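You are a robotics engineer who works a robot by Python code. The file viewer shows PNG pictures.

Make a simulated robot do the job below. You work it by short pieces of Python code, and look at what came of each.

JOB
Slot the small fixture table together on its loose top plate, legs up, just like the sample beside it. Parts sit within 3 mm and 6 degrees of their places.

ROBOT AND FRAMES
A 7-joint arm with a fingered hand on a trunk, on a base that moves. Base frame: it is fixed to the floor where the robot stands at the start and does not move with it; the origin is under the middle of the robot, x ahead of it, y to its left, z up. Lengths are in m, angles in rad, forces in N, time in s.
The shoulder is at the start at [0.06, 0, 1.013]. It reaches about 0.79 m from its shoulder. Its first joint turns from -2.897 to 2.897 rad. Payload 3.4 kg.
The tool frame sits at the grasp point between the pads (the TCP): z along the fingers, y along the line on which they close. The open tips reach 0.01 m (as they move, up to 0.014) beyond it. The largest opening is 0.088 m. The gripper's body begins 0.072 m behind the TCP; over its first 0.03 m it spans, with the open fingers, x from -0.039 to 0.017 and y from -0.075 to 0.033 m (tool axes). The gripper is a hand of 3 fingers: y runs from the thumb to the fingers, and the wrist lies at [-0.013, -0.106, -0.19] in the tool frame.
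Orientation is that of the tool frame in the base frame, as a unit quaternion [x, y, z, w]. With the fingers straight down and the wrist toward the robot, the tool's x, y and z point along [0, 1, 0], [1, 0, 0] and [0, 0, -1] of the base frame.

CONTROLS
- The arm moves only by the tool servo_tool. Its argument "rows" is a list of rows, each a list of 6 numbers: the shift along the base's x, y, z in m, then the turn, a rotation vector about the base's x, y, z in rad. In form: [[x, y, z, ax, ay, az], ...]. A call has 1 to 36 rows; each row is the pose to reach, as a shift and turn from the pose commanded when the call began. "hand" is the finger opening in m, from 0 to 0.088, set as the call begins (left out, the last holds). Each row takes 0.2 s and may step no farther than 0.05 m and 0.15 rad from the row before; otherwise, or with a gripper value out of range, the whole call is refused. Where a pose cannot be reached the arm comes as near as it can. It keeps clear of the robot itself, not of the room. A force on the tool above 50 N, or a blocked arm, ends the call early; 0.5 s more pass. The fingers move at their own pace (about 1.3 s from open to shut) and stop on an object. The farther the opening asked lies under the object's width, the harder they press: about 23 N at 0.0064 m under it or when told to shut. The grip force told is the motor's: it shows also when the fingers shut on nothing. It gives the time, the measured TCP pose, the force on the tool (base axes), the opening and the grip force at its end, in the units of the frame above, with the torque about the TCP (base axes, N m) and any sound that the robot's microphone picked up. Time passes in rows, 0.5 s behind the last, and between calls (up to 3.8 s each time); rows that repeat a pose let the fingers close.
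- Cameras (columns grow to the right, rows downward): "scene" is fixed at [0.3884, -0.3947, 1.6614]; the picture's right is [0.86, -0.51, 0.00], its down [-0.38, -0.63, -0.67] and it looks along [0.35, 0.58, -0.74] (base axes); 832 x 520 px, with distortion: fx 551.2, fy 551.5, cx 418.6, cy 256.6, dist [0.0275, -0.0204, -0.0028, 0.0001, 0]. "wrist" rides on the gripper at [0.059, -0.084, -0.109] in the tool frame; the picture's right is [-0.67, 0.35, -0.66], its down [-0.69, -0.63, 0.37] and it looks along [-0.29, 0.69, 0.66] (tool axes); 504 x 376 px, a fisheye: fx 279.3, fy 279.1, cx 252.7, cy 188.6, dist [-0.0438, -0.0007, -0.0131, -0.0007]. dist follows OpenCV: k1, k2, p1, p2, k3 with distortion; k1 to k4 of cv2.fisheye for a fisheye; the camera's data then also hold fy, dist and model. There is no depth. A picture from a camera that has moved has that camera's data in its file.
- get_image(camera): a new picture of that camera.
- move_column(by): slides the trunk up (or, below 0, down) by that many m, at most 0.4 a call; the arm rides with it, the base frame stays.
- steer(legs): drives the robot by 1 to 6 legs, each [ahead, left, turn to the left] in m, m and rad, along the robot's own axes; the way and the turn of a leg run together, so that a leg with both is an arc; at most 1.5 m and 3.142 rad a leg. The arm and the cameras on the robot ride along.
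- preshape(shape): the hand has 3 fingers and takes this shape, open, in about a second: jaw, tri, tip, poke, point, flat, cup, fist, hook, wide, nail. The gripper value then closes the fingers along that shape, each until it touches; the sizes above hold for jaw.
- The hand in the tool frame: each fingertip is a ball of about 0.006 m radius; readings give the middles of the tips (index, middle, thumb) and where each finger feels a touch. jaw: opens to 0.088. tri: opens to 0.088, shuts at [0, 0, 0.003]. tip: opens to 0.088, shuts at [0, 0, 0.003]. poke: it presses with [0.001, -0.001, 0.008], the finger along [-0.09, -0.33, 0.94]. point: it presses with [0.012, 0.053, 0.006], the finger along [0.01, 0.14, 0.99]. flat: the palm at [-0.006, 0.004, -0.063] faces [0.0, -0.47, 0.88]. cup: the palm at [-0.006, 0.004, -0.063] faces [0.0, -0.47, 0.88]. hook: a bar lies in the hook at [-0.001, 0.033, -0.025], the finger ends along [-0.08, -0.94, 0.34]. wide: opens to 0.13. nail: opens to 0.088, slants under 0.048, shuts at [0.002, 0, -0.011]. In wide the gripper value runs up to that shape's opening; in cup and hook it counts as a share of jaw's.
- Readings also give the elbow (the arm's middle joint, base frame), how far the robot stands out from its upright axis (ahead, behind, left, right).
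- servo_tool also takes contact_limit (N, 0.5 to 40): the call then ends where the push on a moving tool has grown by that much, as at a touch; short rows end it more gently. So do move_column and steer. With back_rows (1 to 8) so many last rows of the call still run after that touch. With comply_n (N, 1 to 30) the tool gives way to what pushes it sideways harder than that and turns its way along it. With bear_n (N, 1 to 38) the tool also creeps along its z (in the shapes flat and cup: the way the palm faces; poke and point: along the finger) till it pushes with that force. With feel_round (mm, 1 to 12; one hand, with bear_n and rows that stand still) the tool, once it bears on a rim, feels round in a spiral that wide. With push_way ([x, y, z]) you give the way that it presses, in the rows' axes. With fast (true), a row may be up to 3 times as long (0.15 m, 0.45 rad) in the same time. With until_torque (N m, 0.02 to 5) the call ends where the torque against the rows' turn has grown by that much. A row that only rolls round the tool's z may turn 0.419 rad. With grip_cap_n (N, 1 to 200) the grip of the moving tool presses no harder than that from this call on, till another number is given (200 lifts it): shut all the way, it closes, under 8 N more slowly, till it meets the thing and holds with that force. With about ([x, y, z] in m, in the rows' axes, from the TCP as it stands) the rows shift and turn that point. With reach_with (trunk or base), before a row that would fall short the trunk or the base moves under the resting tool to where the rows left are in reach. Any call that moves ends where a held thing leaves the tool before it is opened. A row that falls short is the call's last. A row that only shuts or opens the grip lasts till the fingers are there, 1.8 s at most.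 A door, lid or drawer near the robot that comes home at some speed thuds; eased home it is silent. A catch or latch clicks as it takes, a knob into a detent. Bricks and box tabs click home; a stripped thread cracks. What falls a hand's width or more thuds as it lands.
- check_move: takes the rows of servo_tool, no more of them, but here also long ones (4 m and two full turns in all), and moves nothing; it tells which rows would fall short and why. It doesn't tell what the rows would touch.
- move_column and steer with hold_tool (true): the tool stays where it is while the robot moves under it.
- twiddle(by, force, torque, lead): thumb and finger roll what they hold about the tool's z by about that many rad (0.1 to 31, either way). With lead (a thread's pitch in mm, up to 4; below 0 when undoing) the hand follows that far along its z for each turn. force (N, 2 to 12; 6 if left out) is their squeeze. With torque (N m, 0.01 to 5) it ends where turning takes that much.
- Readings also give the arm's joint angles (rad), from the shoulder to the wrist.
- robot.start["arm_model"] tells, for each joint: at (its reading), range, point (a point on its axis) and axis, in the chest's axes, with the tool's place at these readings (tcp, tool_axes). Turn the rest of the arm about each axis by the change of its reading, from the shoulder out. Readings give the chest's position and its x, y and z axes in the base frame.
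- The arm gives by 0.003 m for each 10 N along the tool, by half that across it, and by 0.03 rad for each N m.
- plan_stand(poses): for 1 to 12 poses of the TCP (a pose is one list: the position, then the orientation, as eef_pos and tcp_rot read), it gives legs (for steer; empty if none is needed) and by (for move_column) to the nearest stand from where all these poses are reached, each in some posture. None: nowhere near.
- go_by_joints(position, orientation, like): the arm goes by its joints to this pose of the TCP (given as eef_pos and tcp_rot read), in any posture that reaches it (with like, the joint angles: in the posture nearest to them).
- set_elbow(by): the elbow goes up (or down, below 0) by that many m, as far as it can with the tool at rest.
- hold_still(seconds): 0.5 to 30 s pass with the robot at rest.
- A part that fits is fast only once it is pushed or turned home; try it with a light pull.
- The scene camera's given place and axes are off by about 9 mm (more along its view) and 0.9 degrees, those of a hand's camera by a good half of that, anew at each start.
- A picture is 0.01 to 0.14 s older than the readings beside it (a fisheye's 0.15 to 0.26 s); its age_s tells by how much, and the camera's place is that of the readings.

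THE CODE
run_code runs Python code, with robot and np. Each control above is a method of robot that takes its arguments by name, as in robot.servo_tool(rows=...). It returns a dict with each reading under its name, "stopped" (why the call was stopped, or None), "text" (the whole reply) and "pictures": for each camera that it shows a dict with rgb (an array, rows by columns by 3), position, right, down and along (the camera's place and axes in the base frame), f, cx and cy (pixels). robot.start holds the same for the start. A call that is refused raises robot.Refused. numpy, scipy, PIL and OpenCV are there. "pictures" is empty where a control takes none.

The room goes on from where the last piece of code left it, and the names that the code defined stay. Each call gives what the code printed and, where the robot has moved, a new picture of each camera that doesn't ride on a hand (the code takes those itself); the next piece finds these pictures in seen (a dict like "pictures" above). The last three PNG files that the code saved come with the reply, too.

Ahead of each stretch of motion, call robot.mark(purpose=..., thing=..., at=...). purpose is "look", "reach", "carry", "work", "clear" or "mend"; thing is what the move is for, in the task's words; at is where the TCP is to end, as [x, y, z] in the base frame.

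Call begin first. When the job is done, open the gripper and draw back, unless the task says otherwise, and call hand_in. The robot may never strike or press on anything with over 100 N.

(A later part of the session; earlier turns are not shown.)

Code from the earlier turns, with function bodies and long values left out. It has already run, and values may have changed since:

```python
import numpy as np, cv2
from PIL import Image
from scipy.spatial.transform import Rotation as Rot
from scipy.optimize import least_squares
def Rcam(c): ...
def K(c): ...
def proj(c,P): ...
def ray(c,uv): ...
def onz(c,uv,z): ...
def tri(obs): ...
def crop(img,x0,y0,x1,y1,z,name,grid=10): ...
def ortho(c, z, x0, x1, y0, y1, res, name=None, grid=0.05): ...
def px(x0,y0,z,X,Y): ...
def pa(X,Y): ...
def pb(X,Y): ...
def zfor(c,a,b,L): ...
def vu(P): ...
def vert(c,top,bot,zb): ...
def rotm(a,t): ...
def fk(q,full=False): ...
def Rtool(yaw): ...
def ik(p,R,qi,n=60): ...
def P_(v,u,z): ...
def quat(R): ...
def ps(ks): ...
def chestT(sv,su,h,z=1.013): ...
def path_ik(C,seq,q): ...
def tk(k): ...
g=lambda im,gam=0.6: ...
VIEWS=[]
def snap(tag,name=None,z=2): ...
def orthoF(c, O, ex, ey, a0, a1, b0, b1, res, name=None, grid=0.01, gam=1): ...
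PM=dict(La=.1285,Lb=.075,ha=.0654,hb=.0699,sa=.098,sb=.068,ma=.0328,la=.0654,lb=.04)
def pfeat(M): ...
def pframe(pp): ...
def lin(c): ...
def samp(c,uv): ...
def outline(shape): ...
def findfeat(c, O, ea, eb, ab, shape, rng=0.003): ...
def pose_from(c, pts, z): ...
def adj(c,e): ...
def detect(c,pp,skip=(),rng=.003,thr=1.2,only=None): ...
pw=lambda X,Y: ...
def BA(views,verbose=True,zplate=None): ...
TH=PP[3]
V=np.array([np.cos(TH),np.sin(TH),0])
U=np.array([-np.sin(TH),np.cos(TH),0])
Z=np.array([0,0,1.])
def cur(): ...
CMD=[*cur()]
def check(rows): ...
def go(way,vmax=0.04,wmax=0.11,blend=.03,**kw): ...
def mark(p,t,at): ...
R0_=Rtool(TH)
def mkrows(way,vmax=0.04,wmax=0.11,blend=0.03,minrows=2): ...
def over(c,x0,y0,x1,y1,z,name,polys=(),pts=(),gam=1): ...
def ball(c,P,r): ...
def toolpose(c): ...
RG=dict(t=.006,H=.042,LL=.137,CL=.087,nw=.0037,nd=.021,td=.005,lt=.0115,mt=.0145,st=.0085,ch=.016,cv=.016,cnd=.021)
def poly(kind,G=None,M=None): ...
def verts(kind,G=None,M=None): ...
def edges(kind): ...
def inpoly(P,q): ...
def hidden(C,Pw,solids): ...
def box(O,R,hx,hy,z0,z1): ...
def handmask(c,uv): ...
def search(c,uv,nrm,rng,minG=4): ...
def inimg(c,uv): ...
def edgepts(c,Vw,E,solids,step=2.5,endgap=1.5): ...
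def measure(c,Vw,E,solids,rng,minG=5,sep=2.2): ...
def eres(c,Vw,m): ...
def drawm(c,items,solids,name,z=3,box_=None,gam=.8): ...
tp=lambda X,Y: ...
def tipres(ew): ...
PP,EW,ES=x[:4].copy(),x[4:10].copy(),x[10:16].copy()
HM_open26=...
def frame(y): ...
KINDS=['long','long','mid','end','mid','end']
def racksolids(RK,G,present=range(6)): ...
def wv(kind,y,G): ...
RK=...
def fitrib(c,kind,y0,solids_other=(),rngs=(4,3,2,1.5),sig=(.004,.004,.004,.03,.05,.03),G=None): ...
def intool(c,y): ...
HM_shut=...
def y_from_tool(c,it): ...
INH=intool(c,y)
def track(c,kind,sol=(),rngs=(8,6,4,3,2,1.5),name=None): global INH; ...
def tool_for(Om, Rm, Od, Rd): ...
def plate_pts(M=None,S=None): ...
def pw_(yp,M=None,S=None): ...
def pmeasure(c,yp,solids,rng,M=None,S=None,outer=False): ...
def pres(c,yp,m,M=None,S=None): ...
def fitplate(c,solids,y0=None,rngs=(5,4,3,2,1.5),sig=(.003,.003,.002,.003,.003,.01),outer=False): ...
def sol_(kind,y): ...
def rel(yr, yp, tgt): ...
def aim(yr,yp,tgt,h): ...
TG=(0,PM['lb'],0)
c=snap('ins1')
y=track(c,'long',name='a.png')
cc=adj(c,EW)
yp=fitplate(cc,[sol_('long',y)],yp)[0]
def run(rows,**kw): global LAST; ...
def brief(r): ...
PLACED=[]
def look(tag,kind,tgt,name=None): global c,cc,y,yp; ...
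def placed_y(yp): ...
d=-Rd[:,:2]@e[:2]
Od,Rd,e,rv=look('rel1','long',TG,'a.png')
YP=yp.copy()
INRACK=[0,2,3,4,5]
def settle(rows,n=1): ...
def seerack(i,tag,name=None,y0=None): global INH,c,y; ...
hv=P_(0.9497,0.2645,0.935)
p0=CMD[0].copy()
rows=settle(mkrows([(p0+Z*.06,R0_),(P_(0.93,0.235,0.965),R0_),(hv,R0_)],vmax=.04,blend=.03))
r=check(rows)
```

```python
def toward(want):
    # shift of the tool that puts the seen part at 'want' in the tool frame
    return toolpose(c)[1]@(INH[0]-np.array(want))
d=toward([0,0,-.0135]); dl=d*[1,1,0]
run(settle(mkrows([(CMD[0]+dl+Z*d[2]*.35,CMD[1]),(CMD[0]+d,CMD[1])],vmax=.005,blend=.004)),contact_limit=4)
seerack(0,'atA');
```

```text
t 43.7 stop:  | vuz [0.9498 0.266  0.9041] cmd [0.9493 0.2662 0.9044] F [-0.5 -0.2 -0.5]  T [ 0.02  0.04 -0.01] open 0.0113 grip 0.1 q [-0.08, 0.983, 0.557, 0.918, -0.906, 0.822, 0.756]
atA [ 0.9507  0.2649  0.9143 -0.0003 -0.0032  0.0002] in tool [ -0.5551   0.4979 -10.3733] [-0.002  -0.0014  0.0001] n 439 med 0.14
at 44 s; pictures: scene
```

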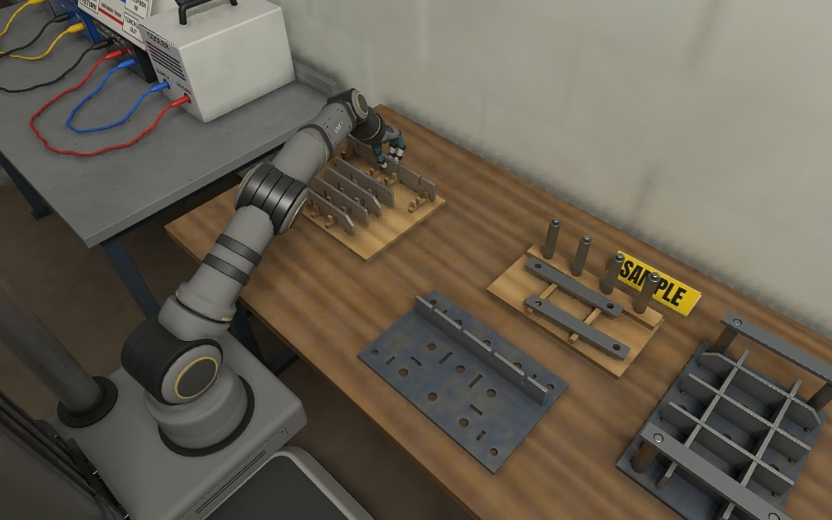

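```python
for k in range(2):
    seerack(0,'atA%d'%k); print(c['age_s'],vu(toolpose(c)[0]))
```

```text
atA0 [ 0.9507  0.2649  0.9143 -0.0005 -0.004   0.    ] in tool [ -0.5289   0.4855 -10.3672] [-0.0028 -0.0012  0.    ] n 434 med 0.13
0.247 [0.9502 0.2654 0.9039]
atA1 [ 0.9507  0.2649  0.9143 -0.0004 -0.0044  0.    ] in tool [ -0.5408   0.4632 -10.3871] [-0.0033 -0.0013  0.    ] n 439 med 0.13
0.247 [0.9502 0.2654 0.9039]
at 44 s; pictures: none, as the robot has not moved
```

```python
run([[0]*6],hand=0.0)
c=snap('gripA'); INH=(np.array([-.0005,0,-.013]),np.array([.02,0,0])); y=track(c,'long',racksolids(RK,RG,[2,3,4,5]))
mark('carry','second long rib',CMD[0]+Z*.07)
run([[0,0,z,0,0,0] for z in(.001,.002,.004,.006,.009,.012,.015,.017,.018)])
c=snap('liftA'); y=track(c,'long',racksolids(RK,RG,[2,3,4,5]),name='a.png')
```

```text
t 44.8 stop:  | vuz [0.9511 0.2654 0.9034] cmd [0.9493 0.2662 0.9044] F [0.5 0.  0.4] mean T [-0.   -0.04 -0.01] open 0.0012 grip 23.5 q [-0.08, 0.983, 0.555, 0.918, -0.906, 0.82, 0.756]
  * touch: [[0.0048, 0.0035, 0.0035], [-0.0087, 0.0041, 0.0026], [0.0, -0.0015, 0.0023]]
gripA rib [ 0.9501  0.2646  0.9148  0.0004 -0.0288 -0.001 ] | in tool [ -0.7885  -0.9499 -12.2747] [-0.0294 -0.0014 -0.0004] n 489 med 0.12
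t 46.9 stop:  | vuz [0.9508 0.2671 0.9212] cmd [0.9493 0.2662 0.9224] F [ 0.1 -0.9 -5.7]  T [-0.   -0.01  0.  ] open 0.0 grip 23.6 q [-0.082, 0.967, 0.567, 0.885, -0.885, 0.862, 0.724]
  * touch: [[0.006, 0.0028, 0.003], [-0.0096, 0.003, 0.0035], [-0.0002, -0.0023, 0.002]]
liftA rib [ 0.9505  0.2665  0.9333 -0.0081  0.0136 -0.0018] | in tool [ -0.2581  -0.0175 -12.1281] [0.0141 0.0083 0.0007] n 547 med 0.13
at 47 s; pictures: scene, a.png
```

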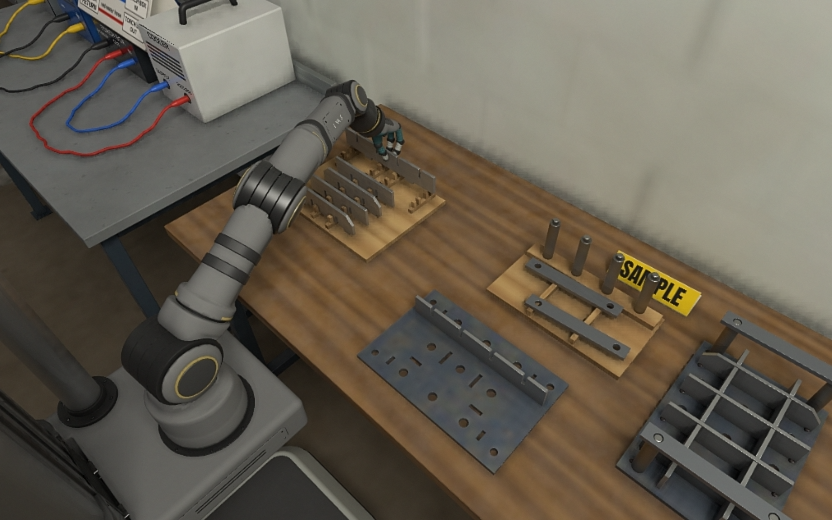

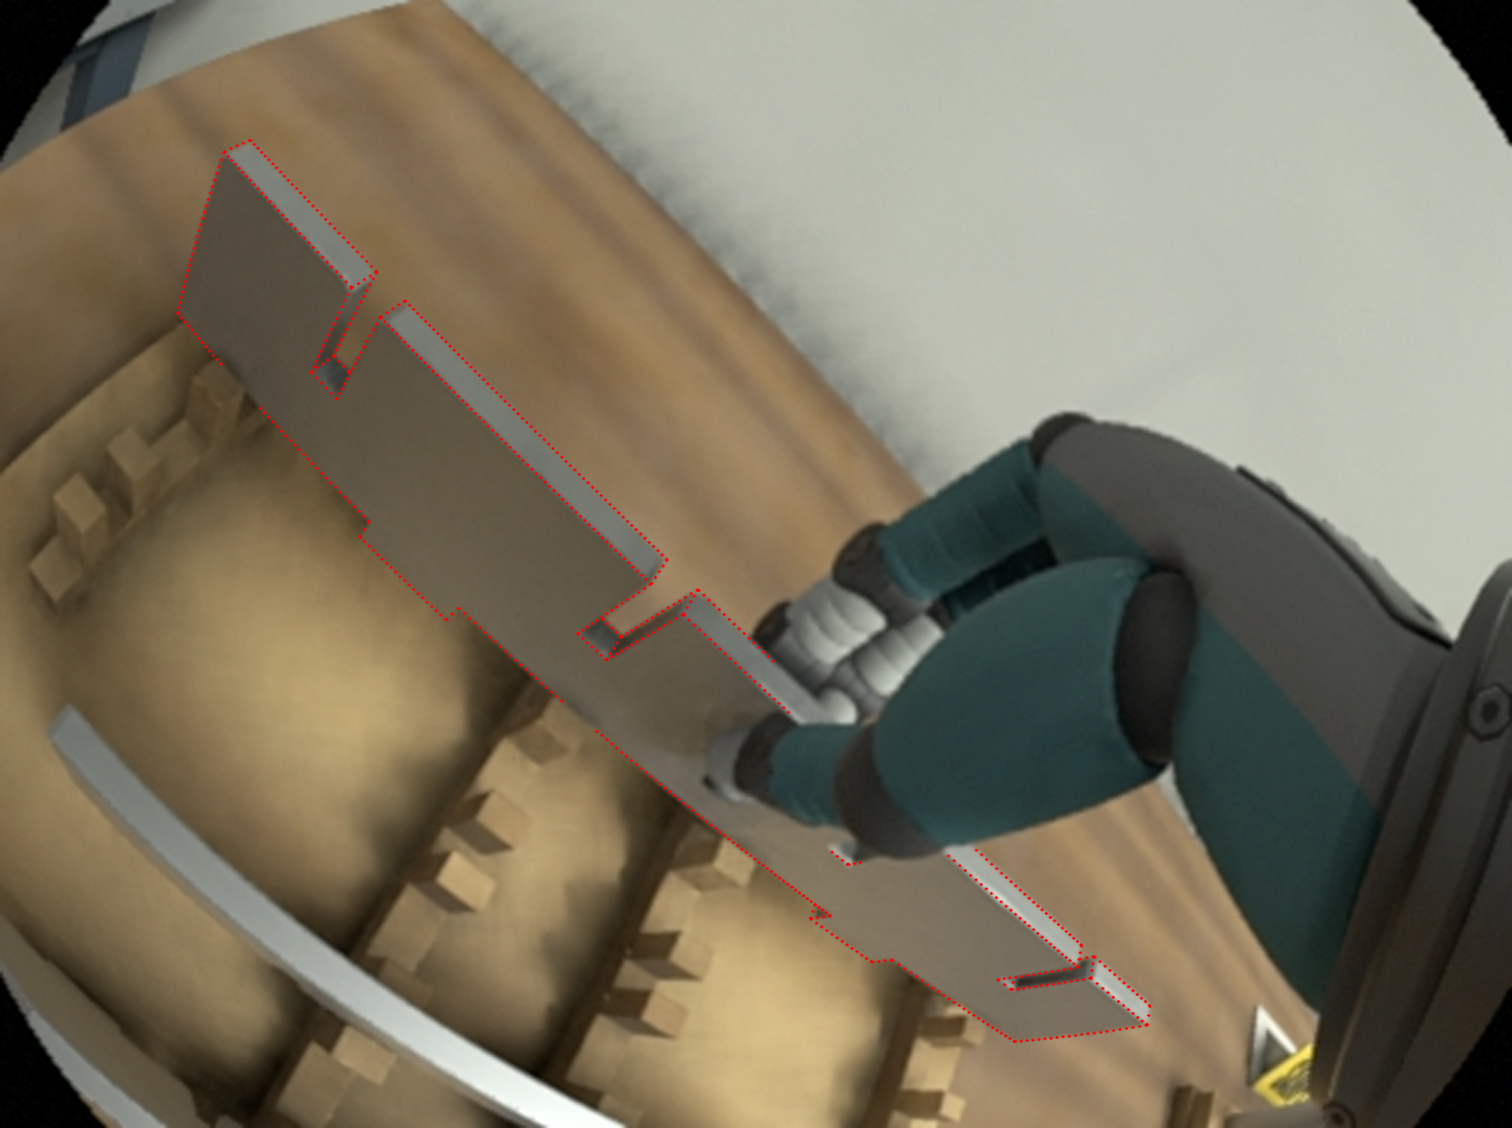

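```python
INRACK=[2,3,4,5]
TG=(0,-PM['lb'],0); yp=YP.copy()
pt,Rt=aim(y,yp,TG,.006); print(vu(pt))
mark('carry','second long rib',pt)
p0=CMD[0].copy()
rows=settle(mkrows([(P_(0.9485,0.2662,0.982),CMD[1]),(P_(0.66,-0.13,0.975),Rt),(pt+Z*.03,Rt),(pt,Rt)],vmax=.028,blend=.03),3); print(len(rows)); r=check(rows)
if 'every row' in r['text']:
    run(rows); Od,Rd,e,rv=look('hovP3','long',TG,'a.png')
```

```text
tab err mm (along, across, height) [ 450.79 -312.21   24.08] rot (roll,pitch,yaw) [0.0154 0.0083 0.0003]
[ 0.6356 -0.1842  0.9037]
28
check: every row is in reach | fingertips at the last pose, as now bent (base frame): [[0.667, -0.003, 0.899], [0.672, -0.018, 0.899], [0.657, -0.012, 0.9]]
t 53.1 stop:  | vuz [ 0.6363 -0.186   0.9019] cmd [ 0.6356 -0.1842  0.9037] F [-0. -0. -6.] mean T [0.01 0.01 0.  ] open 0.0 grip 22.9 q [1.426, 0.14, 0.469, 2.155, 0.855, 0.637, -1.602]
  * touch: [[0.0063, 0.0033, 0.0041], [-0.0124, 0.0038, 0.0036], [0.0, -0.0027, 0.0039]]
hovP3 rib [ 0.6366 -0.187   0.9142  0.0178  0.0405 -0.0103] | in tool [ -0.8566   0.191  -11.4183] [ 0.053  -0.0121 -0.011 ] n 548 med 0.13
  plate [ 0.6749 -0.1834  0.859  -0.0007 -0.0008 -0.0029] tool-cmd [-673.8  181.4 -859.9]
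  tab err mm (along, across, height) [-2.81  0.64  5.51] rot (roll,pitch,yaw) [ 0.0413 -0.0184 -0.0073]
at 53 s; pictures: scene, a.png
```

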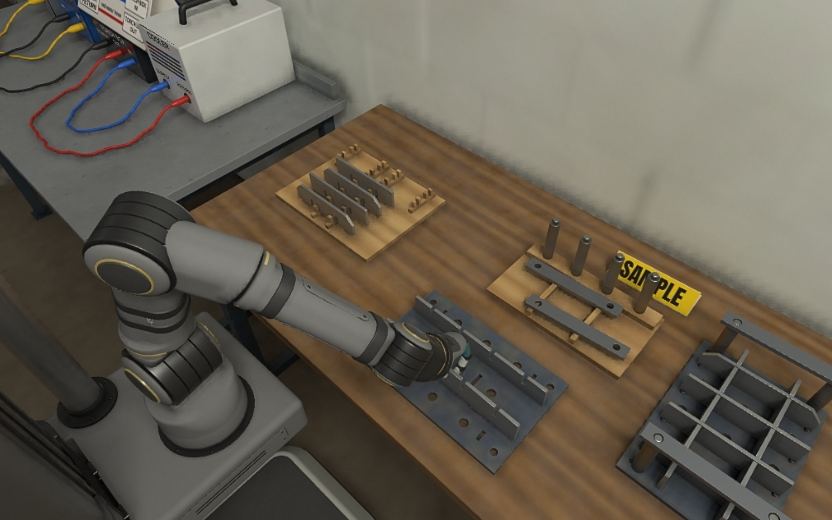

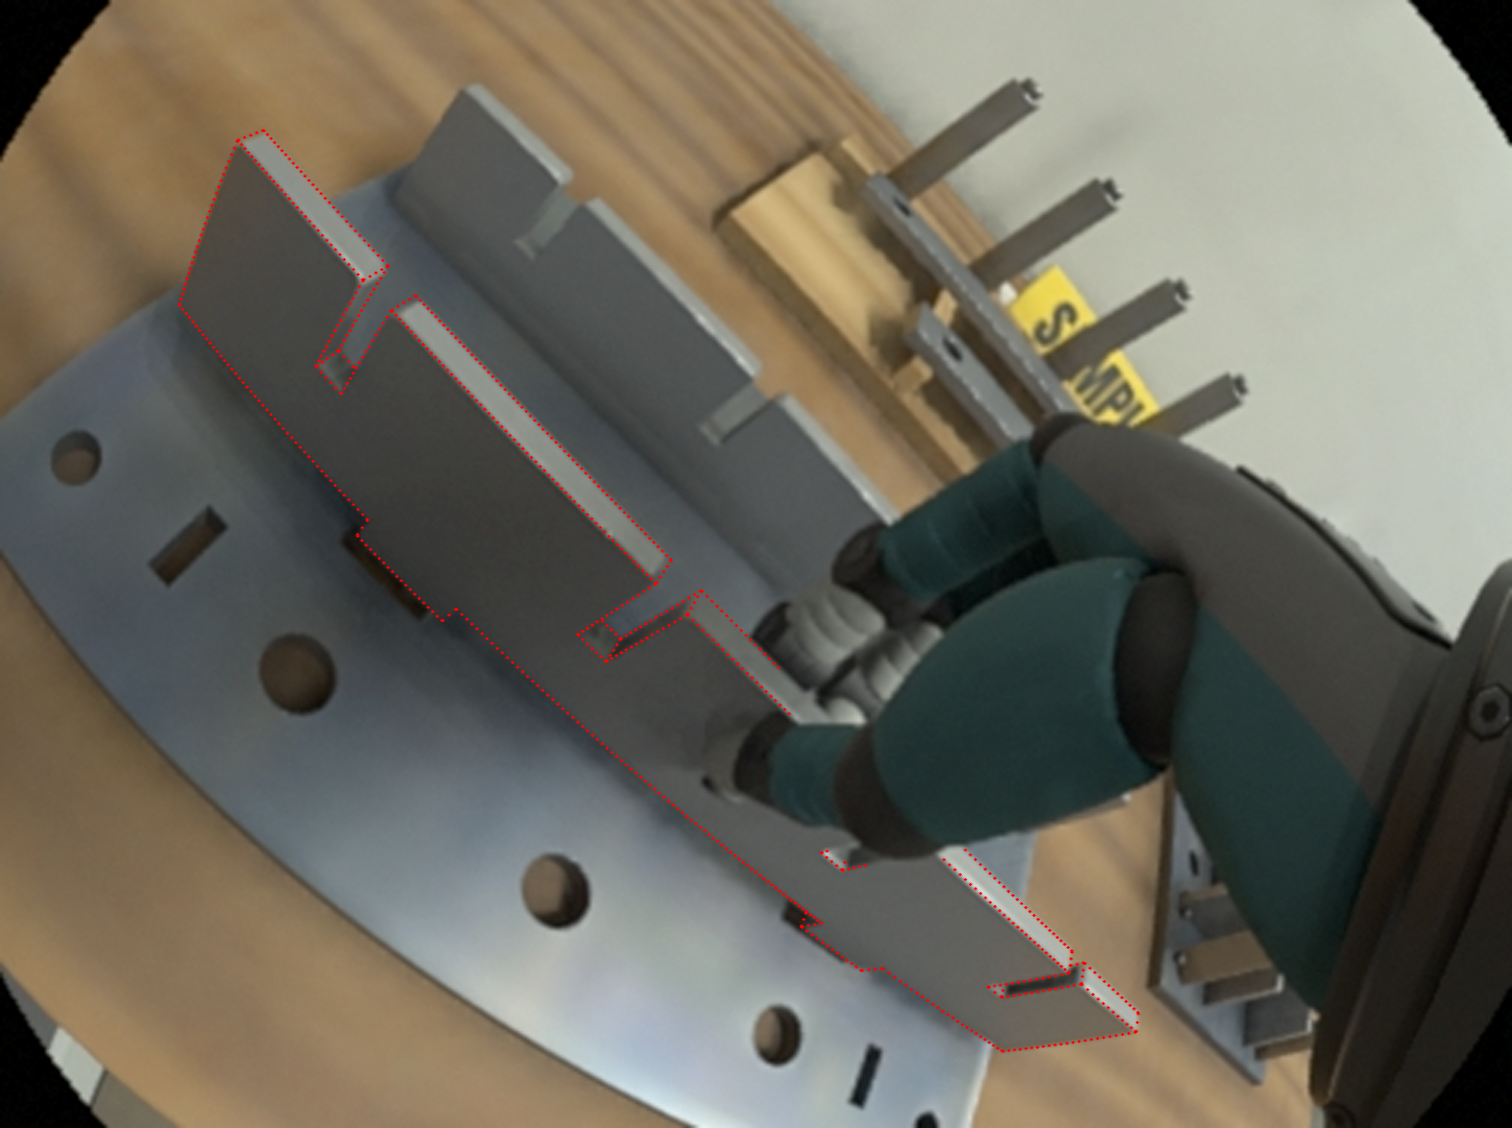

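```python
pt,Rt=aim(y,yp,TG,.0022)
run(settle(mkrows([(pt,Rt)],vmax=.006,wmax=.03),3))
Od,Rd,e,rv=look('hovP4','long',TG)
```

```text
tab err mm (along, across, height) [-2.81  0.64  5.51] rot (roll,pitch,yaw) [ 0.0413 -0.0184 -0.0073]
t 54.6 stop:  | vuz [ 0.6352 -0.1804  0.9003] cmd [ 0.6346 -0.1807  0.9004] F [ 0.2  0.1 -5.8] mean T [ 0.02 -0.01  0.  ] open 0.0 grip 22.9 q [1.45, 0.12, 0.482, 2.21, 0.974, 0.62, -1.74]
  * touch: [[0.0036, 0.0035, 0.003], [-0.0087, 0.003, 0.0028], [-0.0007, -0.0024, 0.0028]]
hovP4 rib [ 0.6347 -0.1825  0.9105  0.0093  0.0011  0.012 ] | in tool [ -1.0668   0.2755 -11.3306] [ 0.056  -0.0227  0.0016] n 554 med 0.14
  plate [ 0.6741 -0.1838  0.8585 -0.0005 -0.0017 -0.0007] tool-cmd [-673.5  182.9 -859.6]
  tab err mm (along, across, height) [ 1.74 -0.21  2.28] rot (roll,pitch,yaw) [ 0.0028 -0.0098  0.0128]
at 55 s; pictures: scene
```

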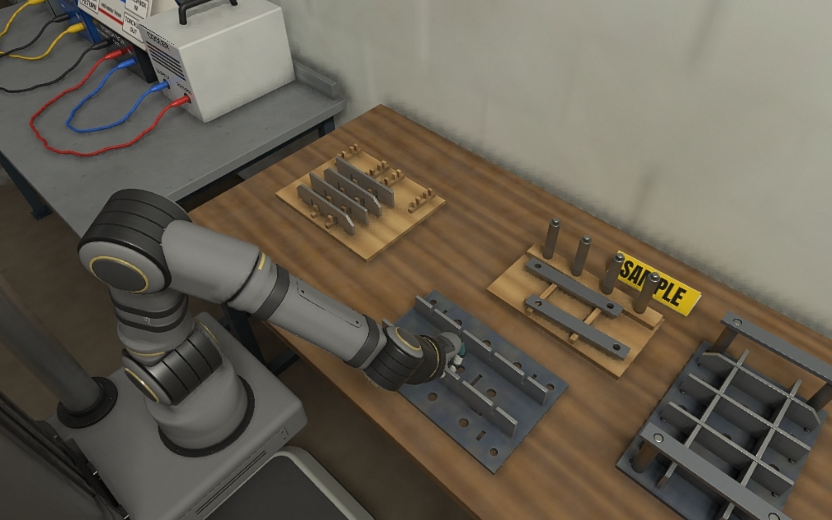

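```python
def part(pt,Rt,k): return CMD[0]+(pt-CMD[0])*k, Rot.from_rotvec(Rot.from_matrix(Rt@CMD[1].T).as_rotvec()*k).as_matrix()@CMD[1]
pt,Rt=part(*aim(y,yp,TG,.0018),.85)
run(settle(mkrows([(pt,Rt)],vmax=.006,wmax=.03),3))
Od,Rd,e,rv=look('hovP5','long',TG)
```

```text
tab err mm (along, across, height) [ 1.74 -0.21  2.28] rot (roll,pitch,yaw) [ 0.0028 -0.0098  0.0128]
t 55.7 stop:  | vuz [ 0.6349 -0.1815  0.8987] cmd [ 0.6343 -0.1818  0.8999] F [ 0.  -0.3 -5.3] mean T [0.01 0.02 0.  ] open 0.0 grip 22.9 q [1.454, 0.113, 0.482, 2.22, 0.998, 0.609, -1.756]
  * touch: [[0.0038, 0.0033, 0.003], [-0.007, 0.0034, 0.0026], [-0.0001, -0.003, 0.0032]]
hovP5 rib [ 0.6338 -0.1843  0.9115  0.0165 -0.0036  0.0106] | in tool [ -1.2984   0.297  -11.2938] [ 0.0589 -0.0359  0.017 ] n 544 med 0.12
  plate [ 0.6737 -0.1843  0.8612 -0.0015 -0.0144 -0.0034] tool-cmd [-673.3  182.7 -860.4]
  tab err mm (along, across, height) [0.64 0.12 1.1 ] rot (roll,pitch,yaw) [ 0.0108 -0.0181  0.0138]
at 56 s; pictures: scene
```

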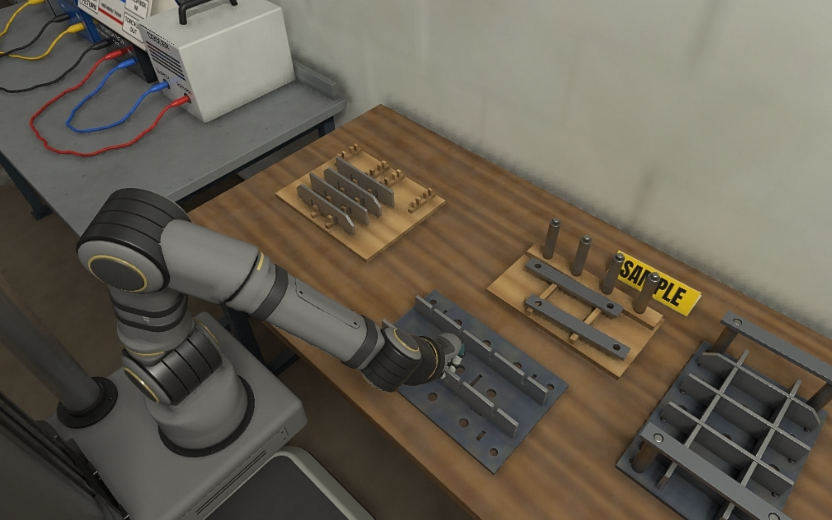

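```python
def fitplate(c,solids,y0=None,rngs=(5,4,3,2,1.5),sig=(.003,.003,.002,.0007,.0007,.01),outer=True):
    y=np.array(YP if y0 is None else y0,float); y[3:5]=[0,-.001]; y0=y.copy()
    for rng in rngs:
        m=pmeasure(c,y,solids,rng,outer=outer); wt=np.where(plate_pts()[2][m['idx']]=='out',.3,1.)
        s=least_squares(lambda x:np.r_[pres(c,x,m)*wt/.4,(x-y0)/sig],y,x_scale=.001,loss=lambda z:np.array([np.r_[np.log1p(z[:-6]),z[-6:]],np.r_[1/(1+z[:-6]),np.ones(6)],np.r_[-1/(1+z[:-6])**2,np.zeros(6)]])); y=s.x
    return y,np.sqrt(np.diag(np.linalg.inv(s.jac.T@s.jac))),m,np.median(np.abs(s.fun[:-6]))*.4
for k in VIEWS[-3:]:
    kc=adj(k,EW); r=fitplate(kc,[sol_(a,b) for a,b in placed_y(YP)]+[sol_('long',k['y'])],YP); print(r[0],r[1],len(r[2]['w']),r[3]); rel(k['y'],r[0],TG); print(k['tips'])
yp=r[0]
O,R=frame(yp); o=orthoF(cc,O,-R[:,0],-R[:,1],-.1,.1,-.085,-.02,.00015,'a.png',gam=.6)
Image.fromarray(cv2.resize(g(c['rgb'],.7),None,fx=3,fy=3,interpolation=cv2.INTER_CUBIC)).save('b.png')
```

```text
[ 0.6749 -0.1834  0.859  -0.0002 -0.0009 -0.0028] [0.0001 0.0001 0.0001 0.0006 0.0007 0.0006] 220 0.10041529834188251
  tab err mm (along, across, height) [-2.8   0.64  5.49] rot (roll,pitch,yaw) [ 0.0414 -0.018  -0.0075]
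[[0.0062, 0.0063, 0.004], [-0.0121, 0.0071, 0.003], [-0.0002, -0.0063, 0.0016]]
[ 0.6741 -0.1838  0.8585 -0.0002 -0.0009 -0.0006] [0.0001 0.0001 0.0001 0.0006 0.0007 0.0007] 208 0.0977293805139746
  tab err mm (along, across, height) [ 1.75 -0.2   2.3 ] rot (roll,pitch,yaw) [ 0.002  -0.0095  0.0126]
[[0.0045, 0.0063, 0.0048], [-0.0096, 0.0072, 0.0032], [-0.0002, -0.0063, 0.0016]]
[ 0.6737 -0.1843  0.8603 -0.0005 -0.0011 -0.0029] [0.0001 0.0001 0.0001 0.0006 0.0007 0.0007] 200 0.10383983696963833
  tab err mm (along, across, height) [0.66 0.14 1.45] rot (roll,pitch,yaw) [-0.0025 -0.017   0.0135]
[[0.0045, 0.0063, 0.0048], [-0.0075, 0.0068, 0.0031], [-0.0002, -0.0063, 0.0016]]
at 56 s; pictures: a.png, b.png
```

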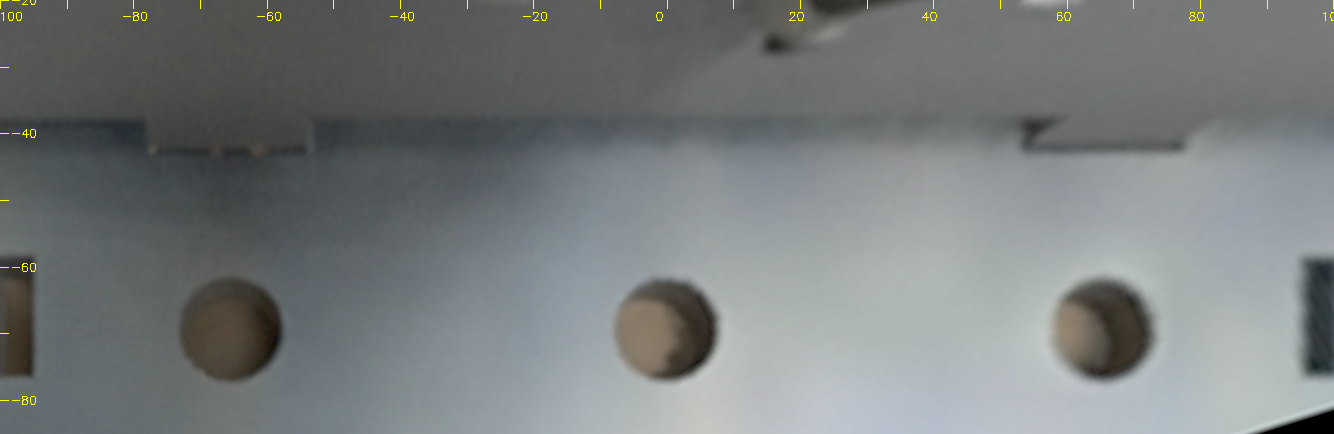

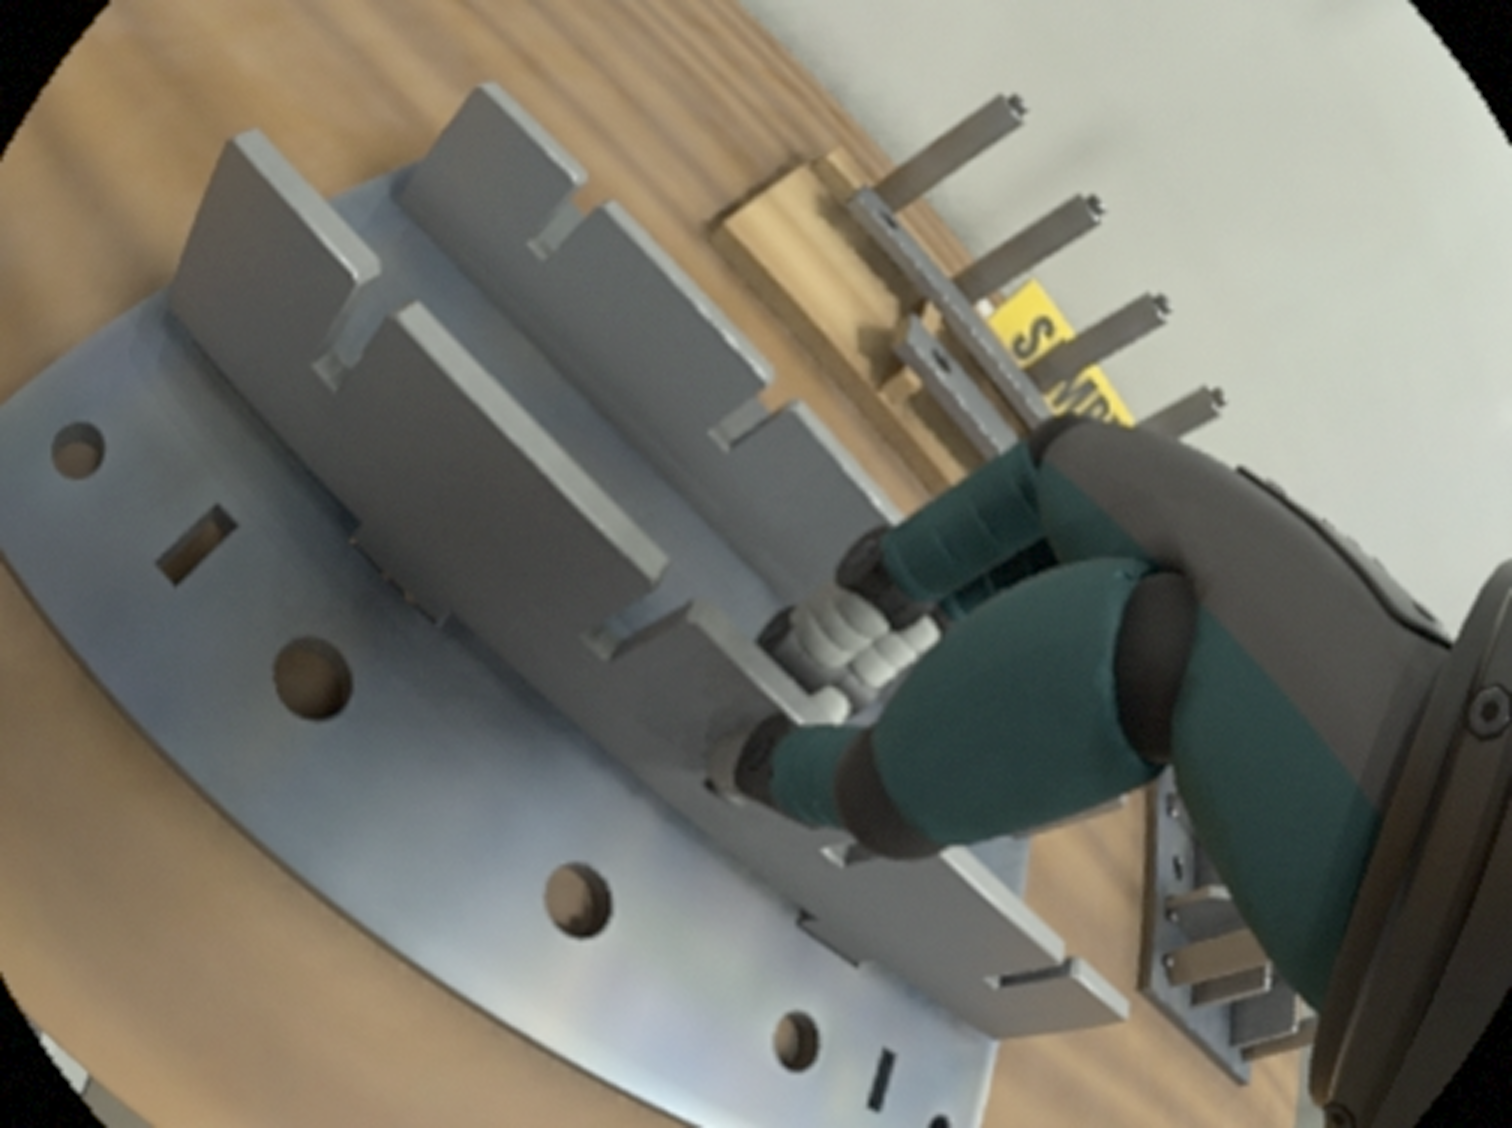

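```python
def tabs(yr,yp,tgt,half):
    Od,Rd,e,rv=rel(yr,yp,tgt); Or,Rr=frame(yr)
    for s in(1,-1): print('   tab',s,np.round((Rd.T@(Or+Rr@[s*half,0,-RG['H']-RG['td']]-Od)-[s*half,0,0])*1000,2))
Od,Rd,e,rv=rel(y,yp,TG); d=-Rd[:,:2]@e[:2]
mark('work','second long rib',CMD[0]-Z*.009)
run([[*(d+Z*.0003),0,0,-rv[2]]]*3+[[*(d-Z*z),0,0,-rv[2]] for z in(.0005,.0012,.002,.003,.0045,.006,.0075,.009,.0105,.012)],contact_limit=3.5)
Od,Rd,e,rv=look('ins3','long',TG); tabs(y,yp,TG,PM['la'])
```

```text
tab err mm (along, across, height) [0.66 0.14 1.45] rot (roll,pitch,yaw) [-0.0025 -0.017   0.0135]
t 58.9 stop: stopped in row 13: the force on the tool changed by as much as was ask | vuz [ 0.6353 -0.184   0.8901] cmd [ 0.6345 -0.1825  0.8901] F [ 0.2 -0.1 -4.3]  T [ 0.05 -0.04 -0.01] open 0.0 grip 22.9 q [1.45, 0.134, 0.482, 2.231, 1.025, 0.581, -1.787]
  * touch: [[0.0034, 0.003, 0.0031], [-0.0073, 0.0029, 0.0029], [-0.0008, -0.0029, 0.0026]]
ins3 rib [ 0.6342 -0.1829  0.9019 -0.0004 -0.0164 -0.0001] | in tool [ -0.891    0.1247 -11.4188] [ 0.046  -0.0192  0.0126] n 502 med 0.12
  plate [ 0.6746 -0.1832  0.8585 -0.0003 -0.0011 -0.0006] tool-cmd [-674.2  183.5 -858. ]
  tab err mm (along, across, height) [ 0.33 -0.02 -6.35] rot (roll,pitch,yaw) [-0.0153  0.0001  0.0005]
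  tab err mm (along, across, height) [ 0.33 -0.02 -6.35] rot (roll,pitch,yaw) [-0.0153  0.0001  0.0005]
   tab 1 [ 0.33  0.01 -6.35]
   tab -1 [ 0.33 -0.05 -6.34]
at 59 s; pictures: scene
```

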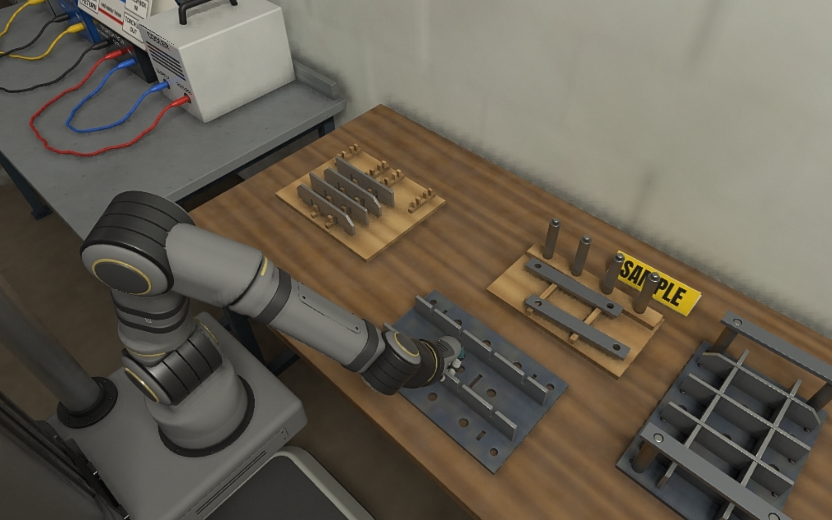

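```python
run([[*(V*.0003-U*.0003-Z*.001),0,0,0]]+[[*(V*.0006-U*.0006-Z*.0028),0,0,0]]*2)
mark('clear','second long rib',CMD[0]+Z*.05)
run([[0]*6],hand=0.012)
Od,Rd,e,rv=look('rel2','long',TG)
PLACED.append(('long',TG))
def rowto(p,R): return np.r_[p-CMD[0],Rot.from_matrix(R@CMD[1].T).as_rotvec()]
for yaw in(-90,90):
  for a in(-.098,-.033,.033,.098):
    Rr=Rtool(TH+np.radians(yaw))
    r=robot.check_move(rows=[rowto(*w).tolist() for w in[(CMD[0]+Z*.07,R0_),(P_(.85,.263,.96),R0_),(P_(.85,.263,.903),R0_),(P_(.85,.263,.98),R0_),(P_(.675,-.184+a,.97),Rr),(P_(.675,-.184+a,.888),Rr)]]); print(yaw,a,r['text'].split('\n')[0])
```

```text
t 59.7 stop:  | vuz [ 0.6358 -0.1841  0.8896] cmd [ 0.6351 -0.1831  0.8873] F [-0.4  1.9  2.5]  T [0.02 0.01 0.05] open 0.0 grip 23.5 q [1.449, 0.141, 0.482, 2.229, 1.026, 0.578, -1.791]
  * touch: [[0.0042, 0.0034, 0.0035], [-0.0072, 0.0029, 0.0026], [-0.0004, -0.0028, 0.0033]]
t 62.0 stop:  | vuz [ 0.6343 -0.1834  0.8906] cmd [ 0.6351 -0.1831  0.8873] F [ 0.1 -0.1 -1. ] mean T [ 0.02  0.01 -0.05] open 0.0128 grip 0.1 q [1.449, 0.14, 0.48, 2.227, 1.023, 0.579, -1.787]
rel2 rib [ 0.6344 -0.1832  0.9023 -0.001  -0.0082 -0.002 ] | in tool [ -0.5512   0.5204 -11.4925] [ 0.0553 -0.0191  0.012 ] n 496 med 0.12
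  plate [ 0.6744 -0.1831  0.8589 -0.0004 -0.0012 -0.0015] tool-cmd [-674.8  183.3 -855.3]
  tab err mm (along, across, height) [-0.15 -0.08 -6.33] rot (roll,pitch,yaw) [-0.007   0.0006 -0.0005]
-90 -0.098 every row is in reach
-90 -0.033 every row is in reach
-90 0.033 every row is in reach
-90 0.098 every row is in reach
90 -0.098 would fall short: row 5, 6 (row 5: joint 6 at its end (1 is at the shoulder); short by 0.025 m and 0.07 rad; another posture of the arm reaches the last pose; with reach_with the robot looks for a place from which the rows are in reach)
90 -0.033 every row is in reach
90 0.033 every row is in reach
90 0.098 every row is in reach
at 62 s; pictures: scene
```

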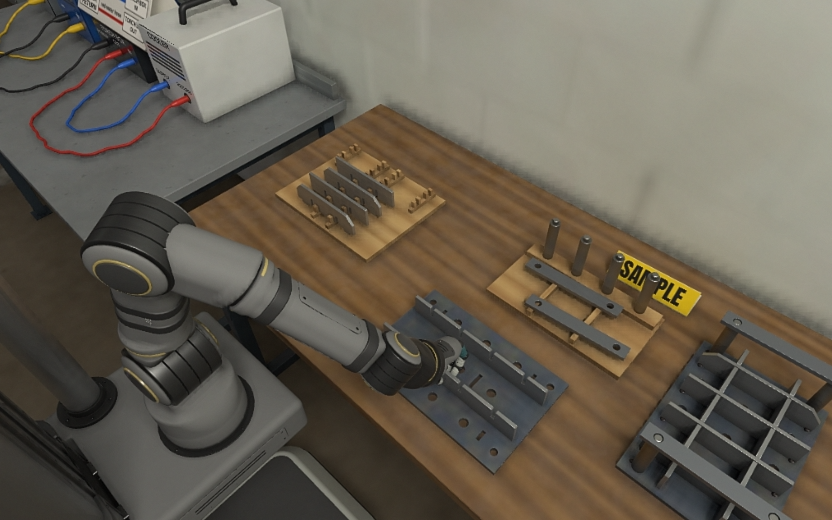

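```python
YP=yp.copy()
def hover_rack(i,what,via=None):
    hv=P_(RK[i,0]-.0008,0.2645,0.933); mark('reach',what,hv-Z*.03); p0=CMD[0].copy()
    rows=settle(mkrows([(p0+Z*.065,CMD[1]),(hv+Z*.032-U*.04-V*.01,R0_),(hv,R0_)],vmax=.04,wmax=.13,blend=.028),2); r=check(rows)
    if 'every row' in r['text']:
        run(rows,hand=0.012); seerack(i,'hov%d'%i,'a.png')
hover_rack(2,'first square cross rib')
```

```text
check: every row is in reach | fingertips at the last pose, as now bent (base frame): [[0.786, 0.493, 0.93], [0.789, 0.48, 0.93], [0.763, 0.482, 0.93]]
t 66.9 stop:  | vuz [0.8739 0.2647 0.9336] cmd [0.875  0.2645 0.933 ] F [0.  0.2 0.1] mean T [-0.02  0.04 -0.01] open 0.0126 grip 0.1 q [2.094, -0.798, 2.136, 1.415, 0.661, 0.649, 0.023]
hov2 [ 0.8754  0.2644  0.9152  0.0001  0.0015 -0.0021] in tool [-1.8772  0.552  19.0518] [ 0.0035 -0.0021 -0.0026] n 259 med 0.13
at 67 s; pictures: scene, a.png
```

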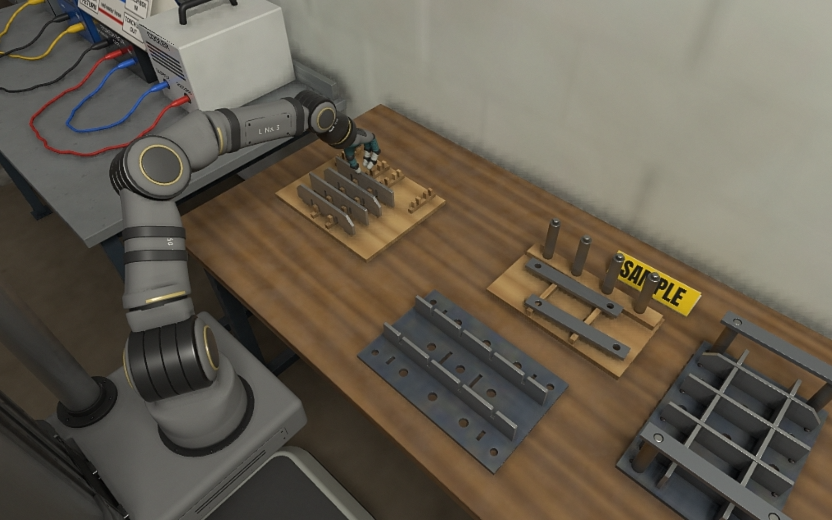

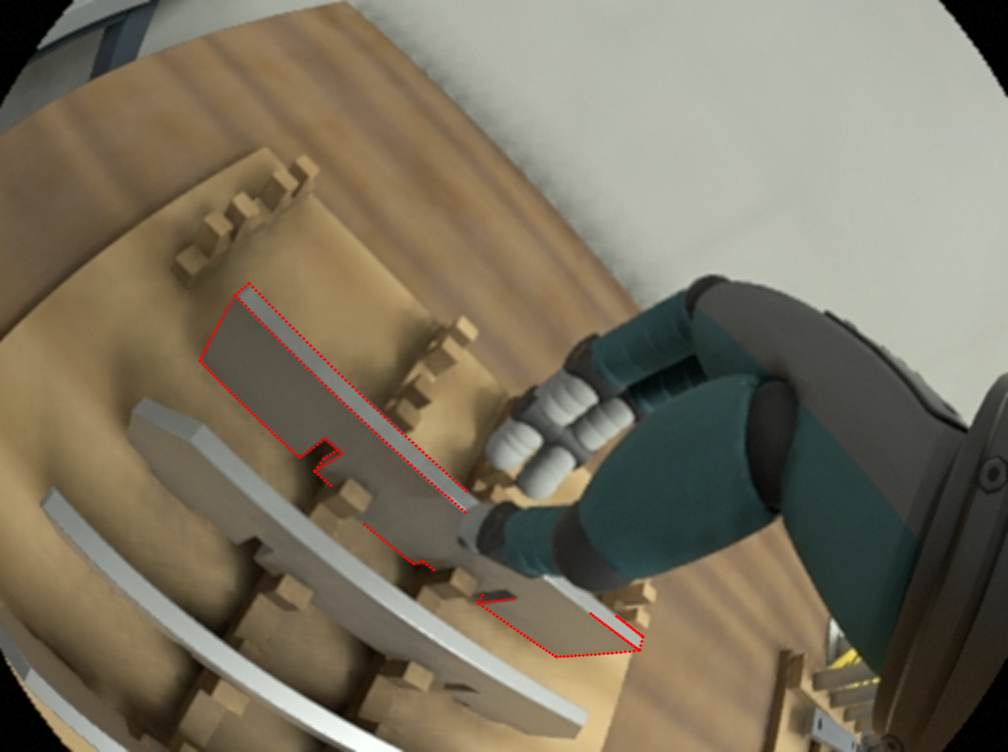

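```python
def descend(i,depth=.0125):
    d=toward([-.0002,0,-depth]); dl=d*[1,1,0]
    run(settle(mkrows([(CMD[0]+dl+Z*d[2]*.35,CMD[1]),(CMD[0]+d,CMD[1])],vmax=.005,blend=.004),2),contact_limit=4)
    seerack(i,'at%d'%i)
descend(2)
```

```text
t 69.4 stop:  | vuz [0.876  0.2622 0.9006] cmd [0.8756 0.2628 0.9015] F [-0.  -0.1 -0.1] mean T [-0.   -0.01  0.02] open 0.0126 grip 0.0 q [2.119, -0.833, 2.185, 1.457, 0.705, 0.571, -0.012]
at2 [ 0.8742  0.2643  0.9133  0.      0.0032 -0.0027] in tool [  1.3948  -0.5532 -13.0495] [ 0.0043 -0.0016 -0.0023] n 255 med 0.12
at 69 s; pictures: scene
```

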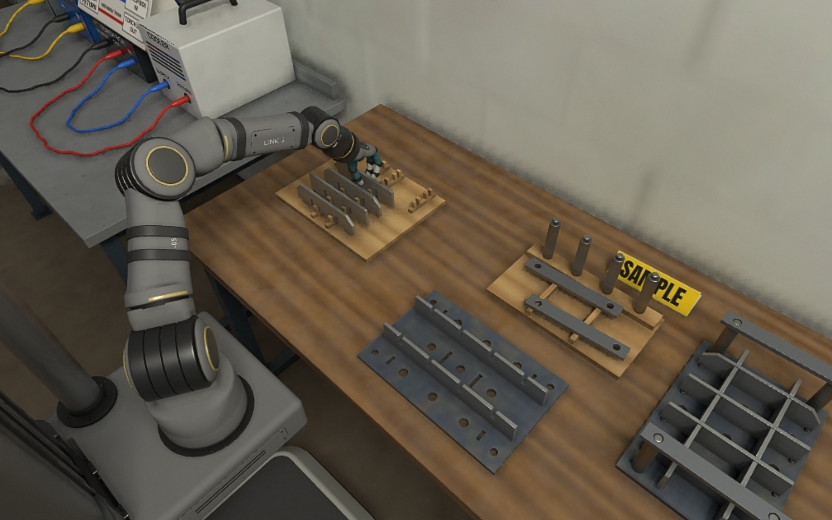

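```python
def grip_lift(i,what):
    global INH,c,y
    d=toward([-.0002,0,-.0125])*[1,1,0]*.9
    run([[*d,0,0,0]]*2,hand=0.0)
    mark('carry',what,CMD[0]+Z*.07)
    run([[0,0,z,0,0,0] for z in(.001,.003,.006,.010,.015,.020,.024,.026)])
    INH=(np.array([0,0,-.0125]),np.array([.02,0,0])); INRACK.remove(i)
    c=snap('lift%d'%i); y=track(c,KINDS[i],racksolids(RK,RG,INRACK),name='a.png')
grip_lift(2,'first square cross rib')
```

```text
t 70.3 stop:  | vuz [0.8755 0.265  0.9011] cmd [0.8751 0.2642 0.9015] F [0.5 0.3 0.9]  T [ 0.02 -0.01 -0.03] open 0.002 grip 22.6 q [2.115, -0.834, 2.183, 1.454, 0.705, 0.571, -0.007]
  * touch: [[0.0051, 0.0016, 0.0039], [-0.0091, 0.0019, 0.0031], [0.0002, -0.004, 0.0028]]
t 72.4 stop:  | vuz [0.8757 0.2643 0.9275] cmd [0.8751 0.2642 0.9275] F [ 1.   0.1 -3.3]  T [ 0.02 -0.01  0.02] open 0.0002 grip 23.0 q [2.112, -0.789, 2.169, 1.426, 0.635, 0.625, 0.035]
  * touch: [[0.0039, 0.003, 0.0029], [-0.0089, 0.0027, 0.0036], [0.0, -0.0032, 0.0033]]
lift2 rib [ 0.8768  0.2646  0.941   0.0085  0.0406 -0.0273] | in tool [  0.3042   1.1383 -13.4457] [ 0.0415 -0.0106 -0.0276] n 357 med 0.18
at 72 s; pictures: scene, a.png
```

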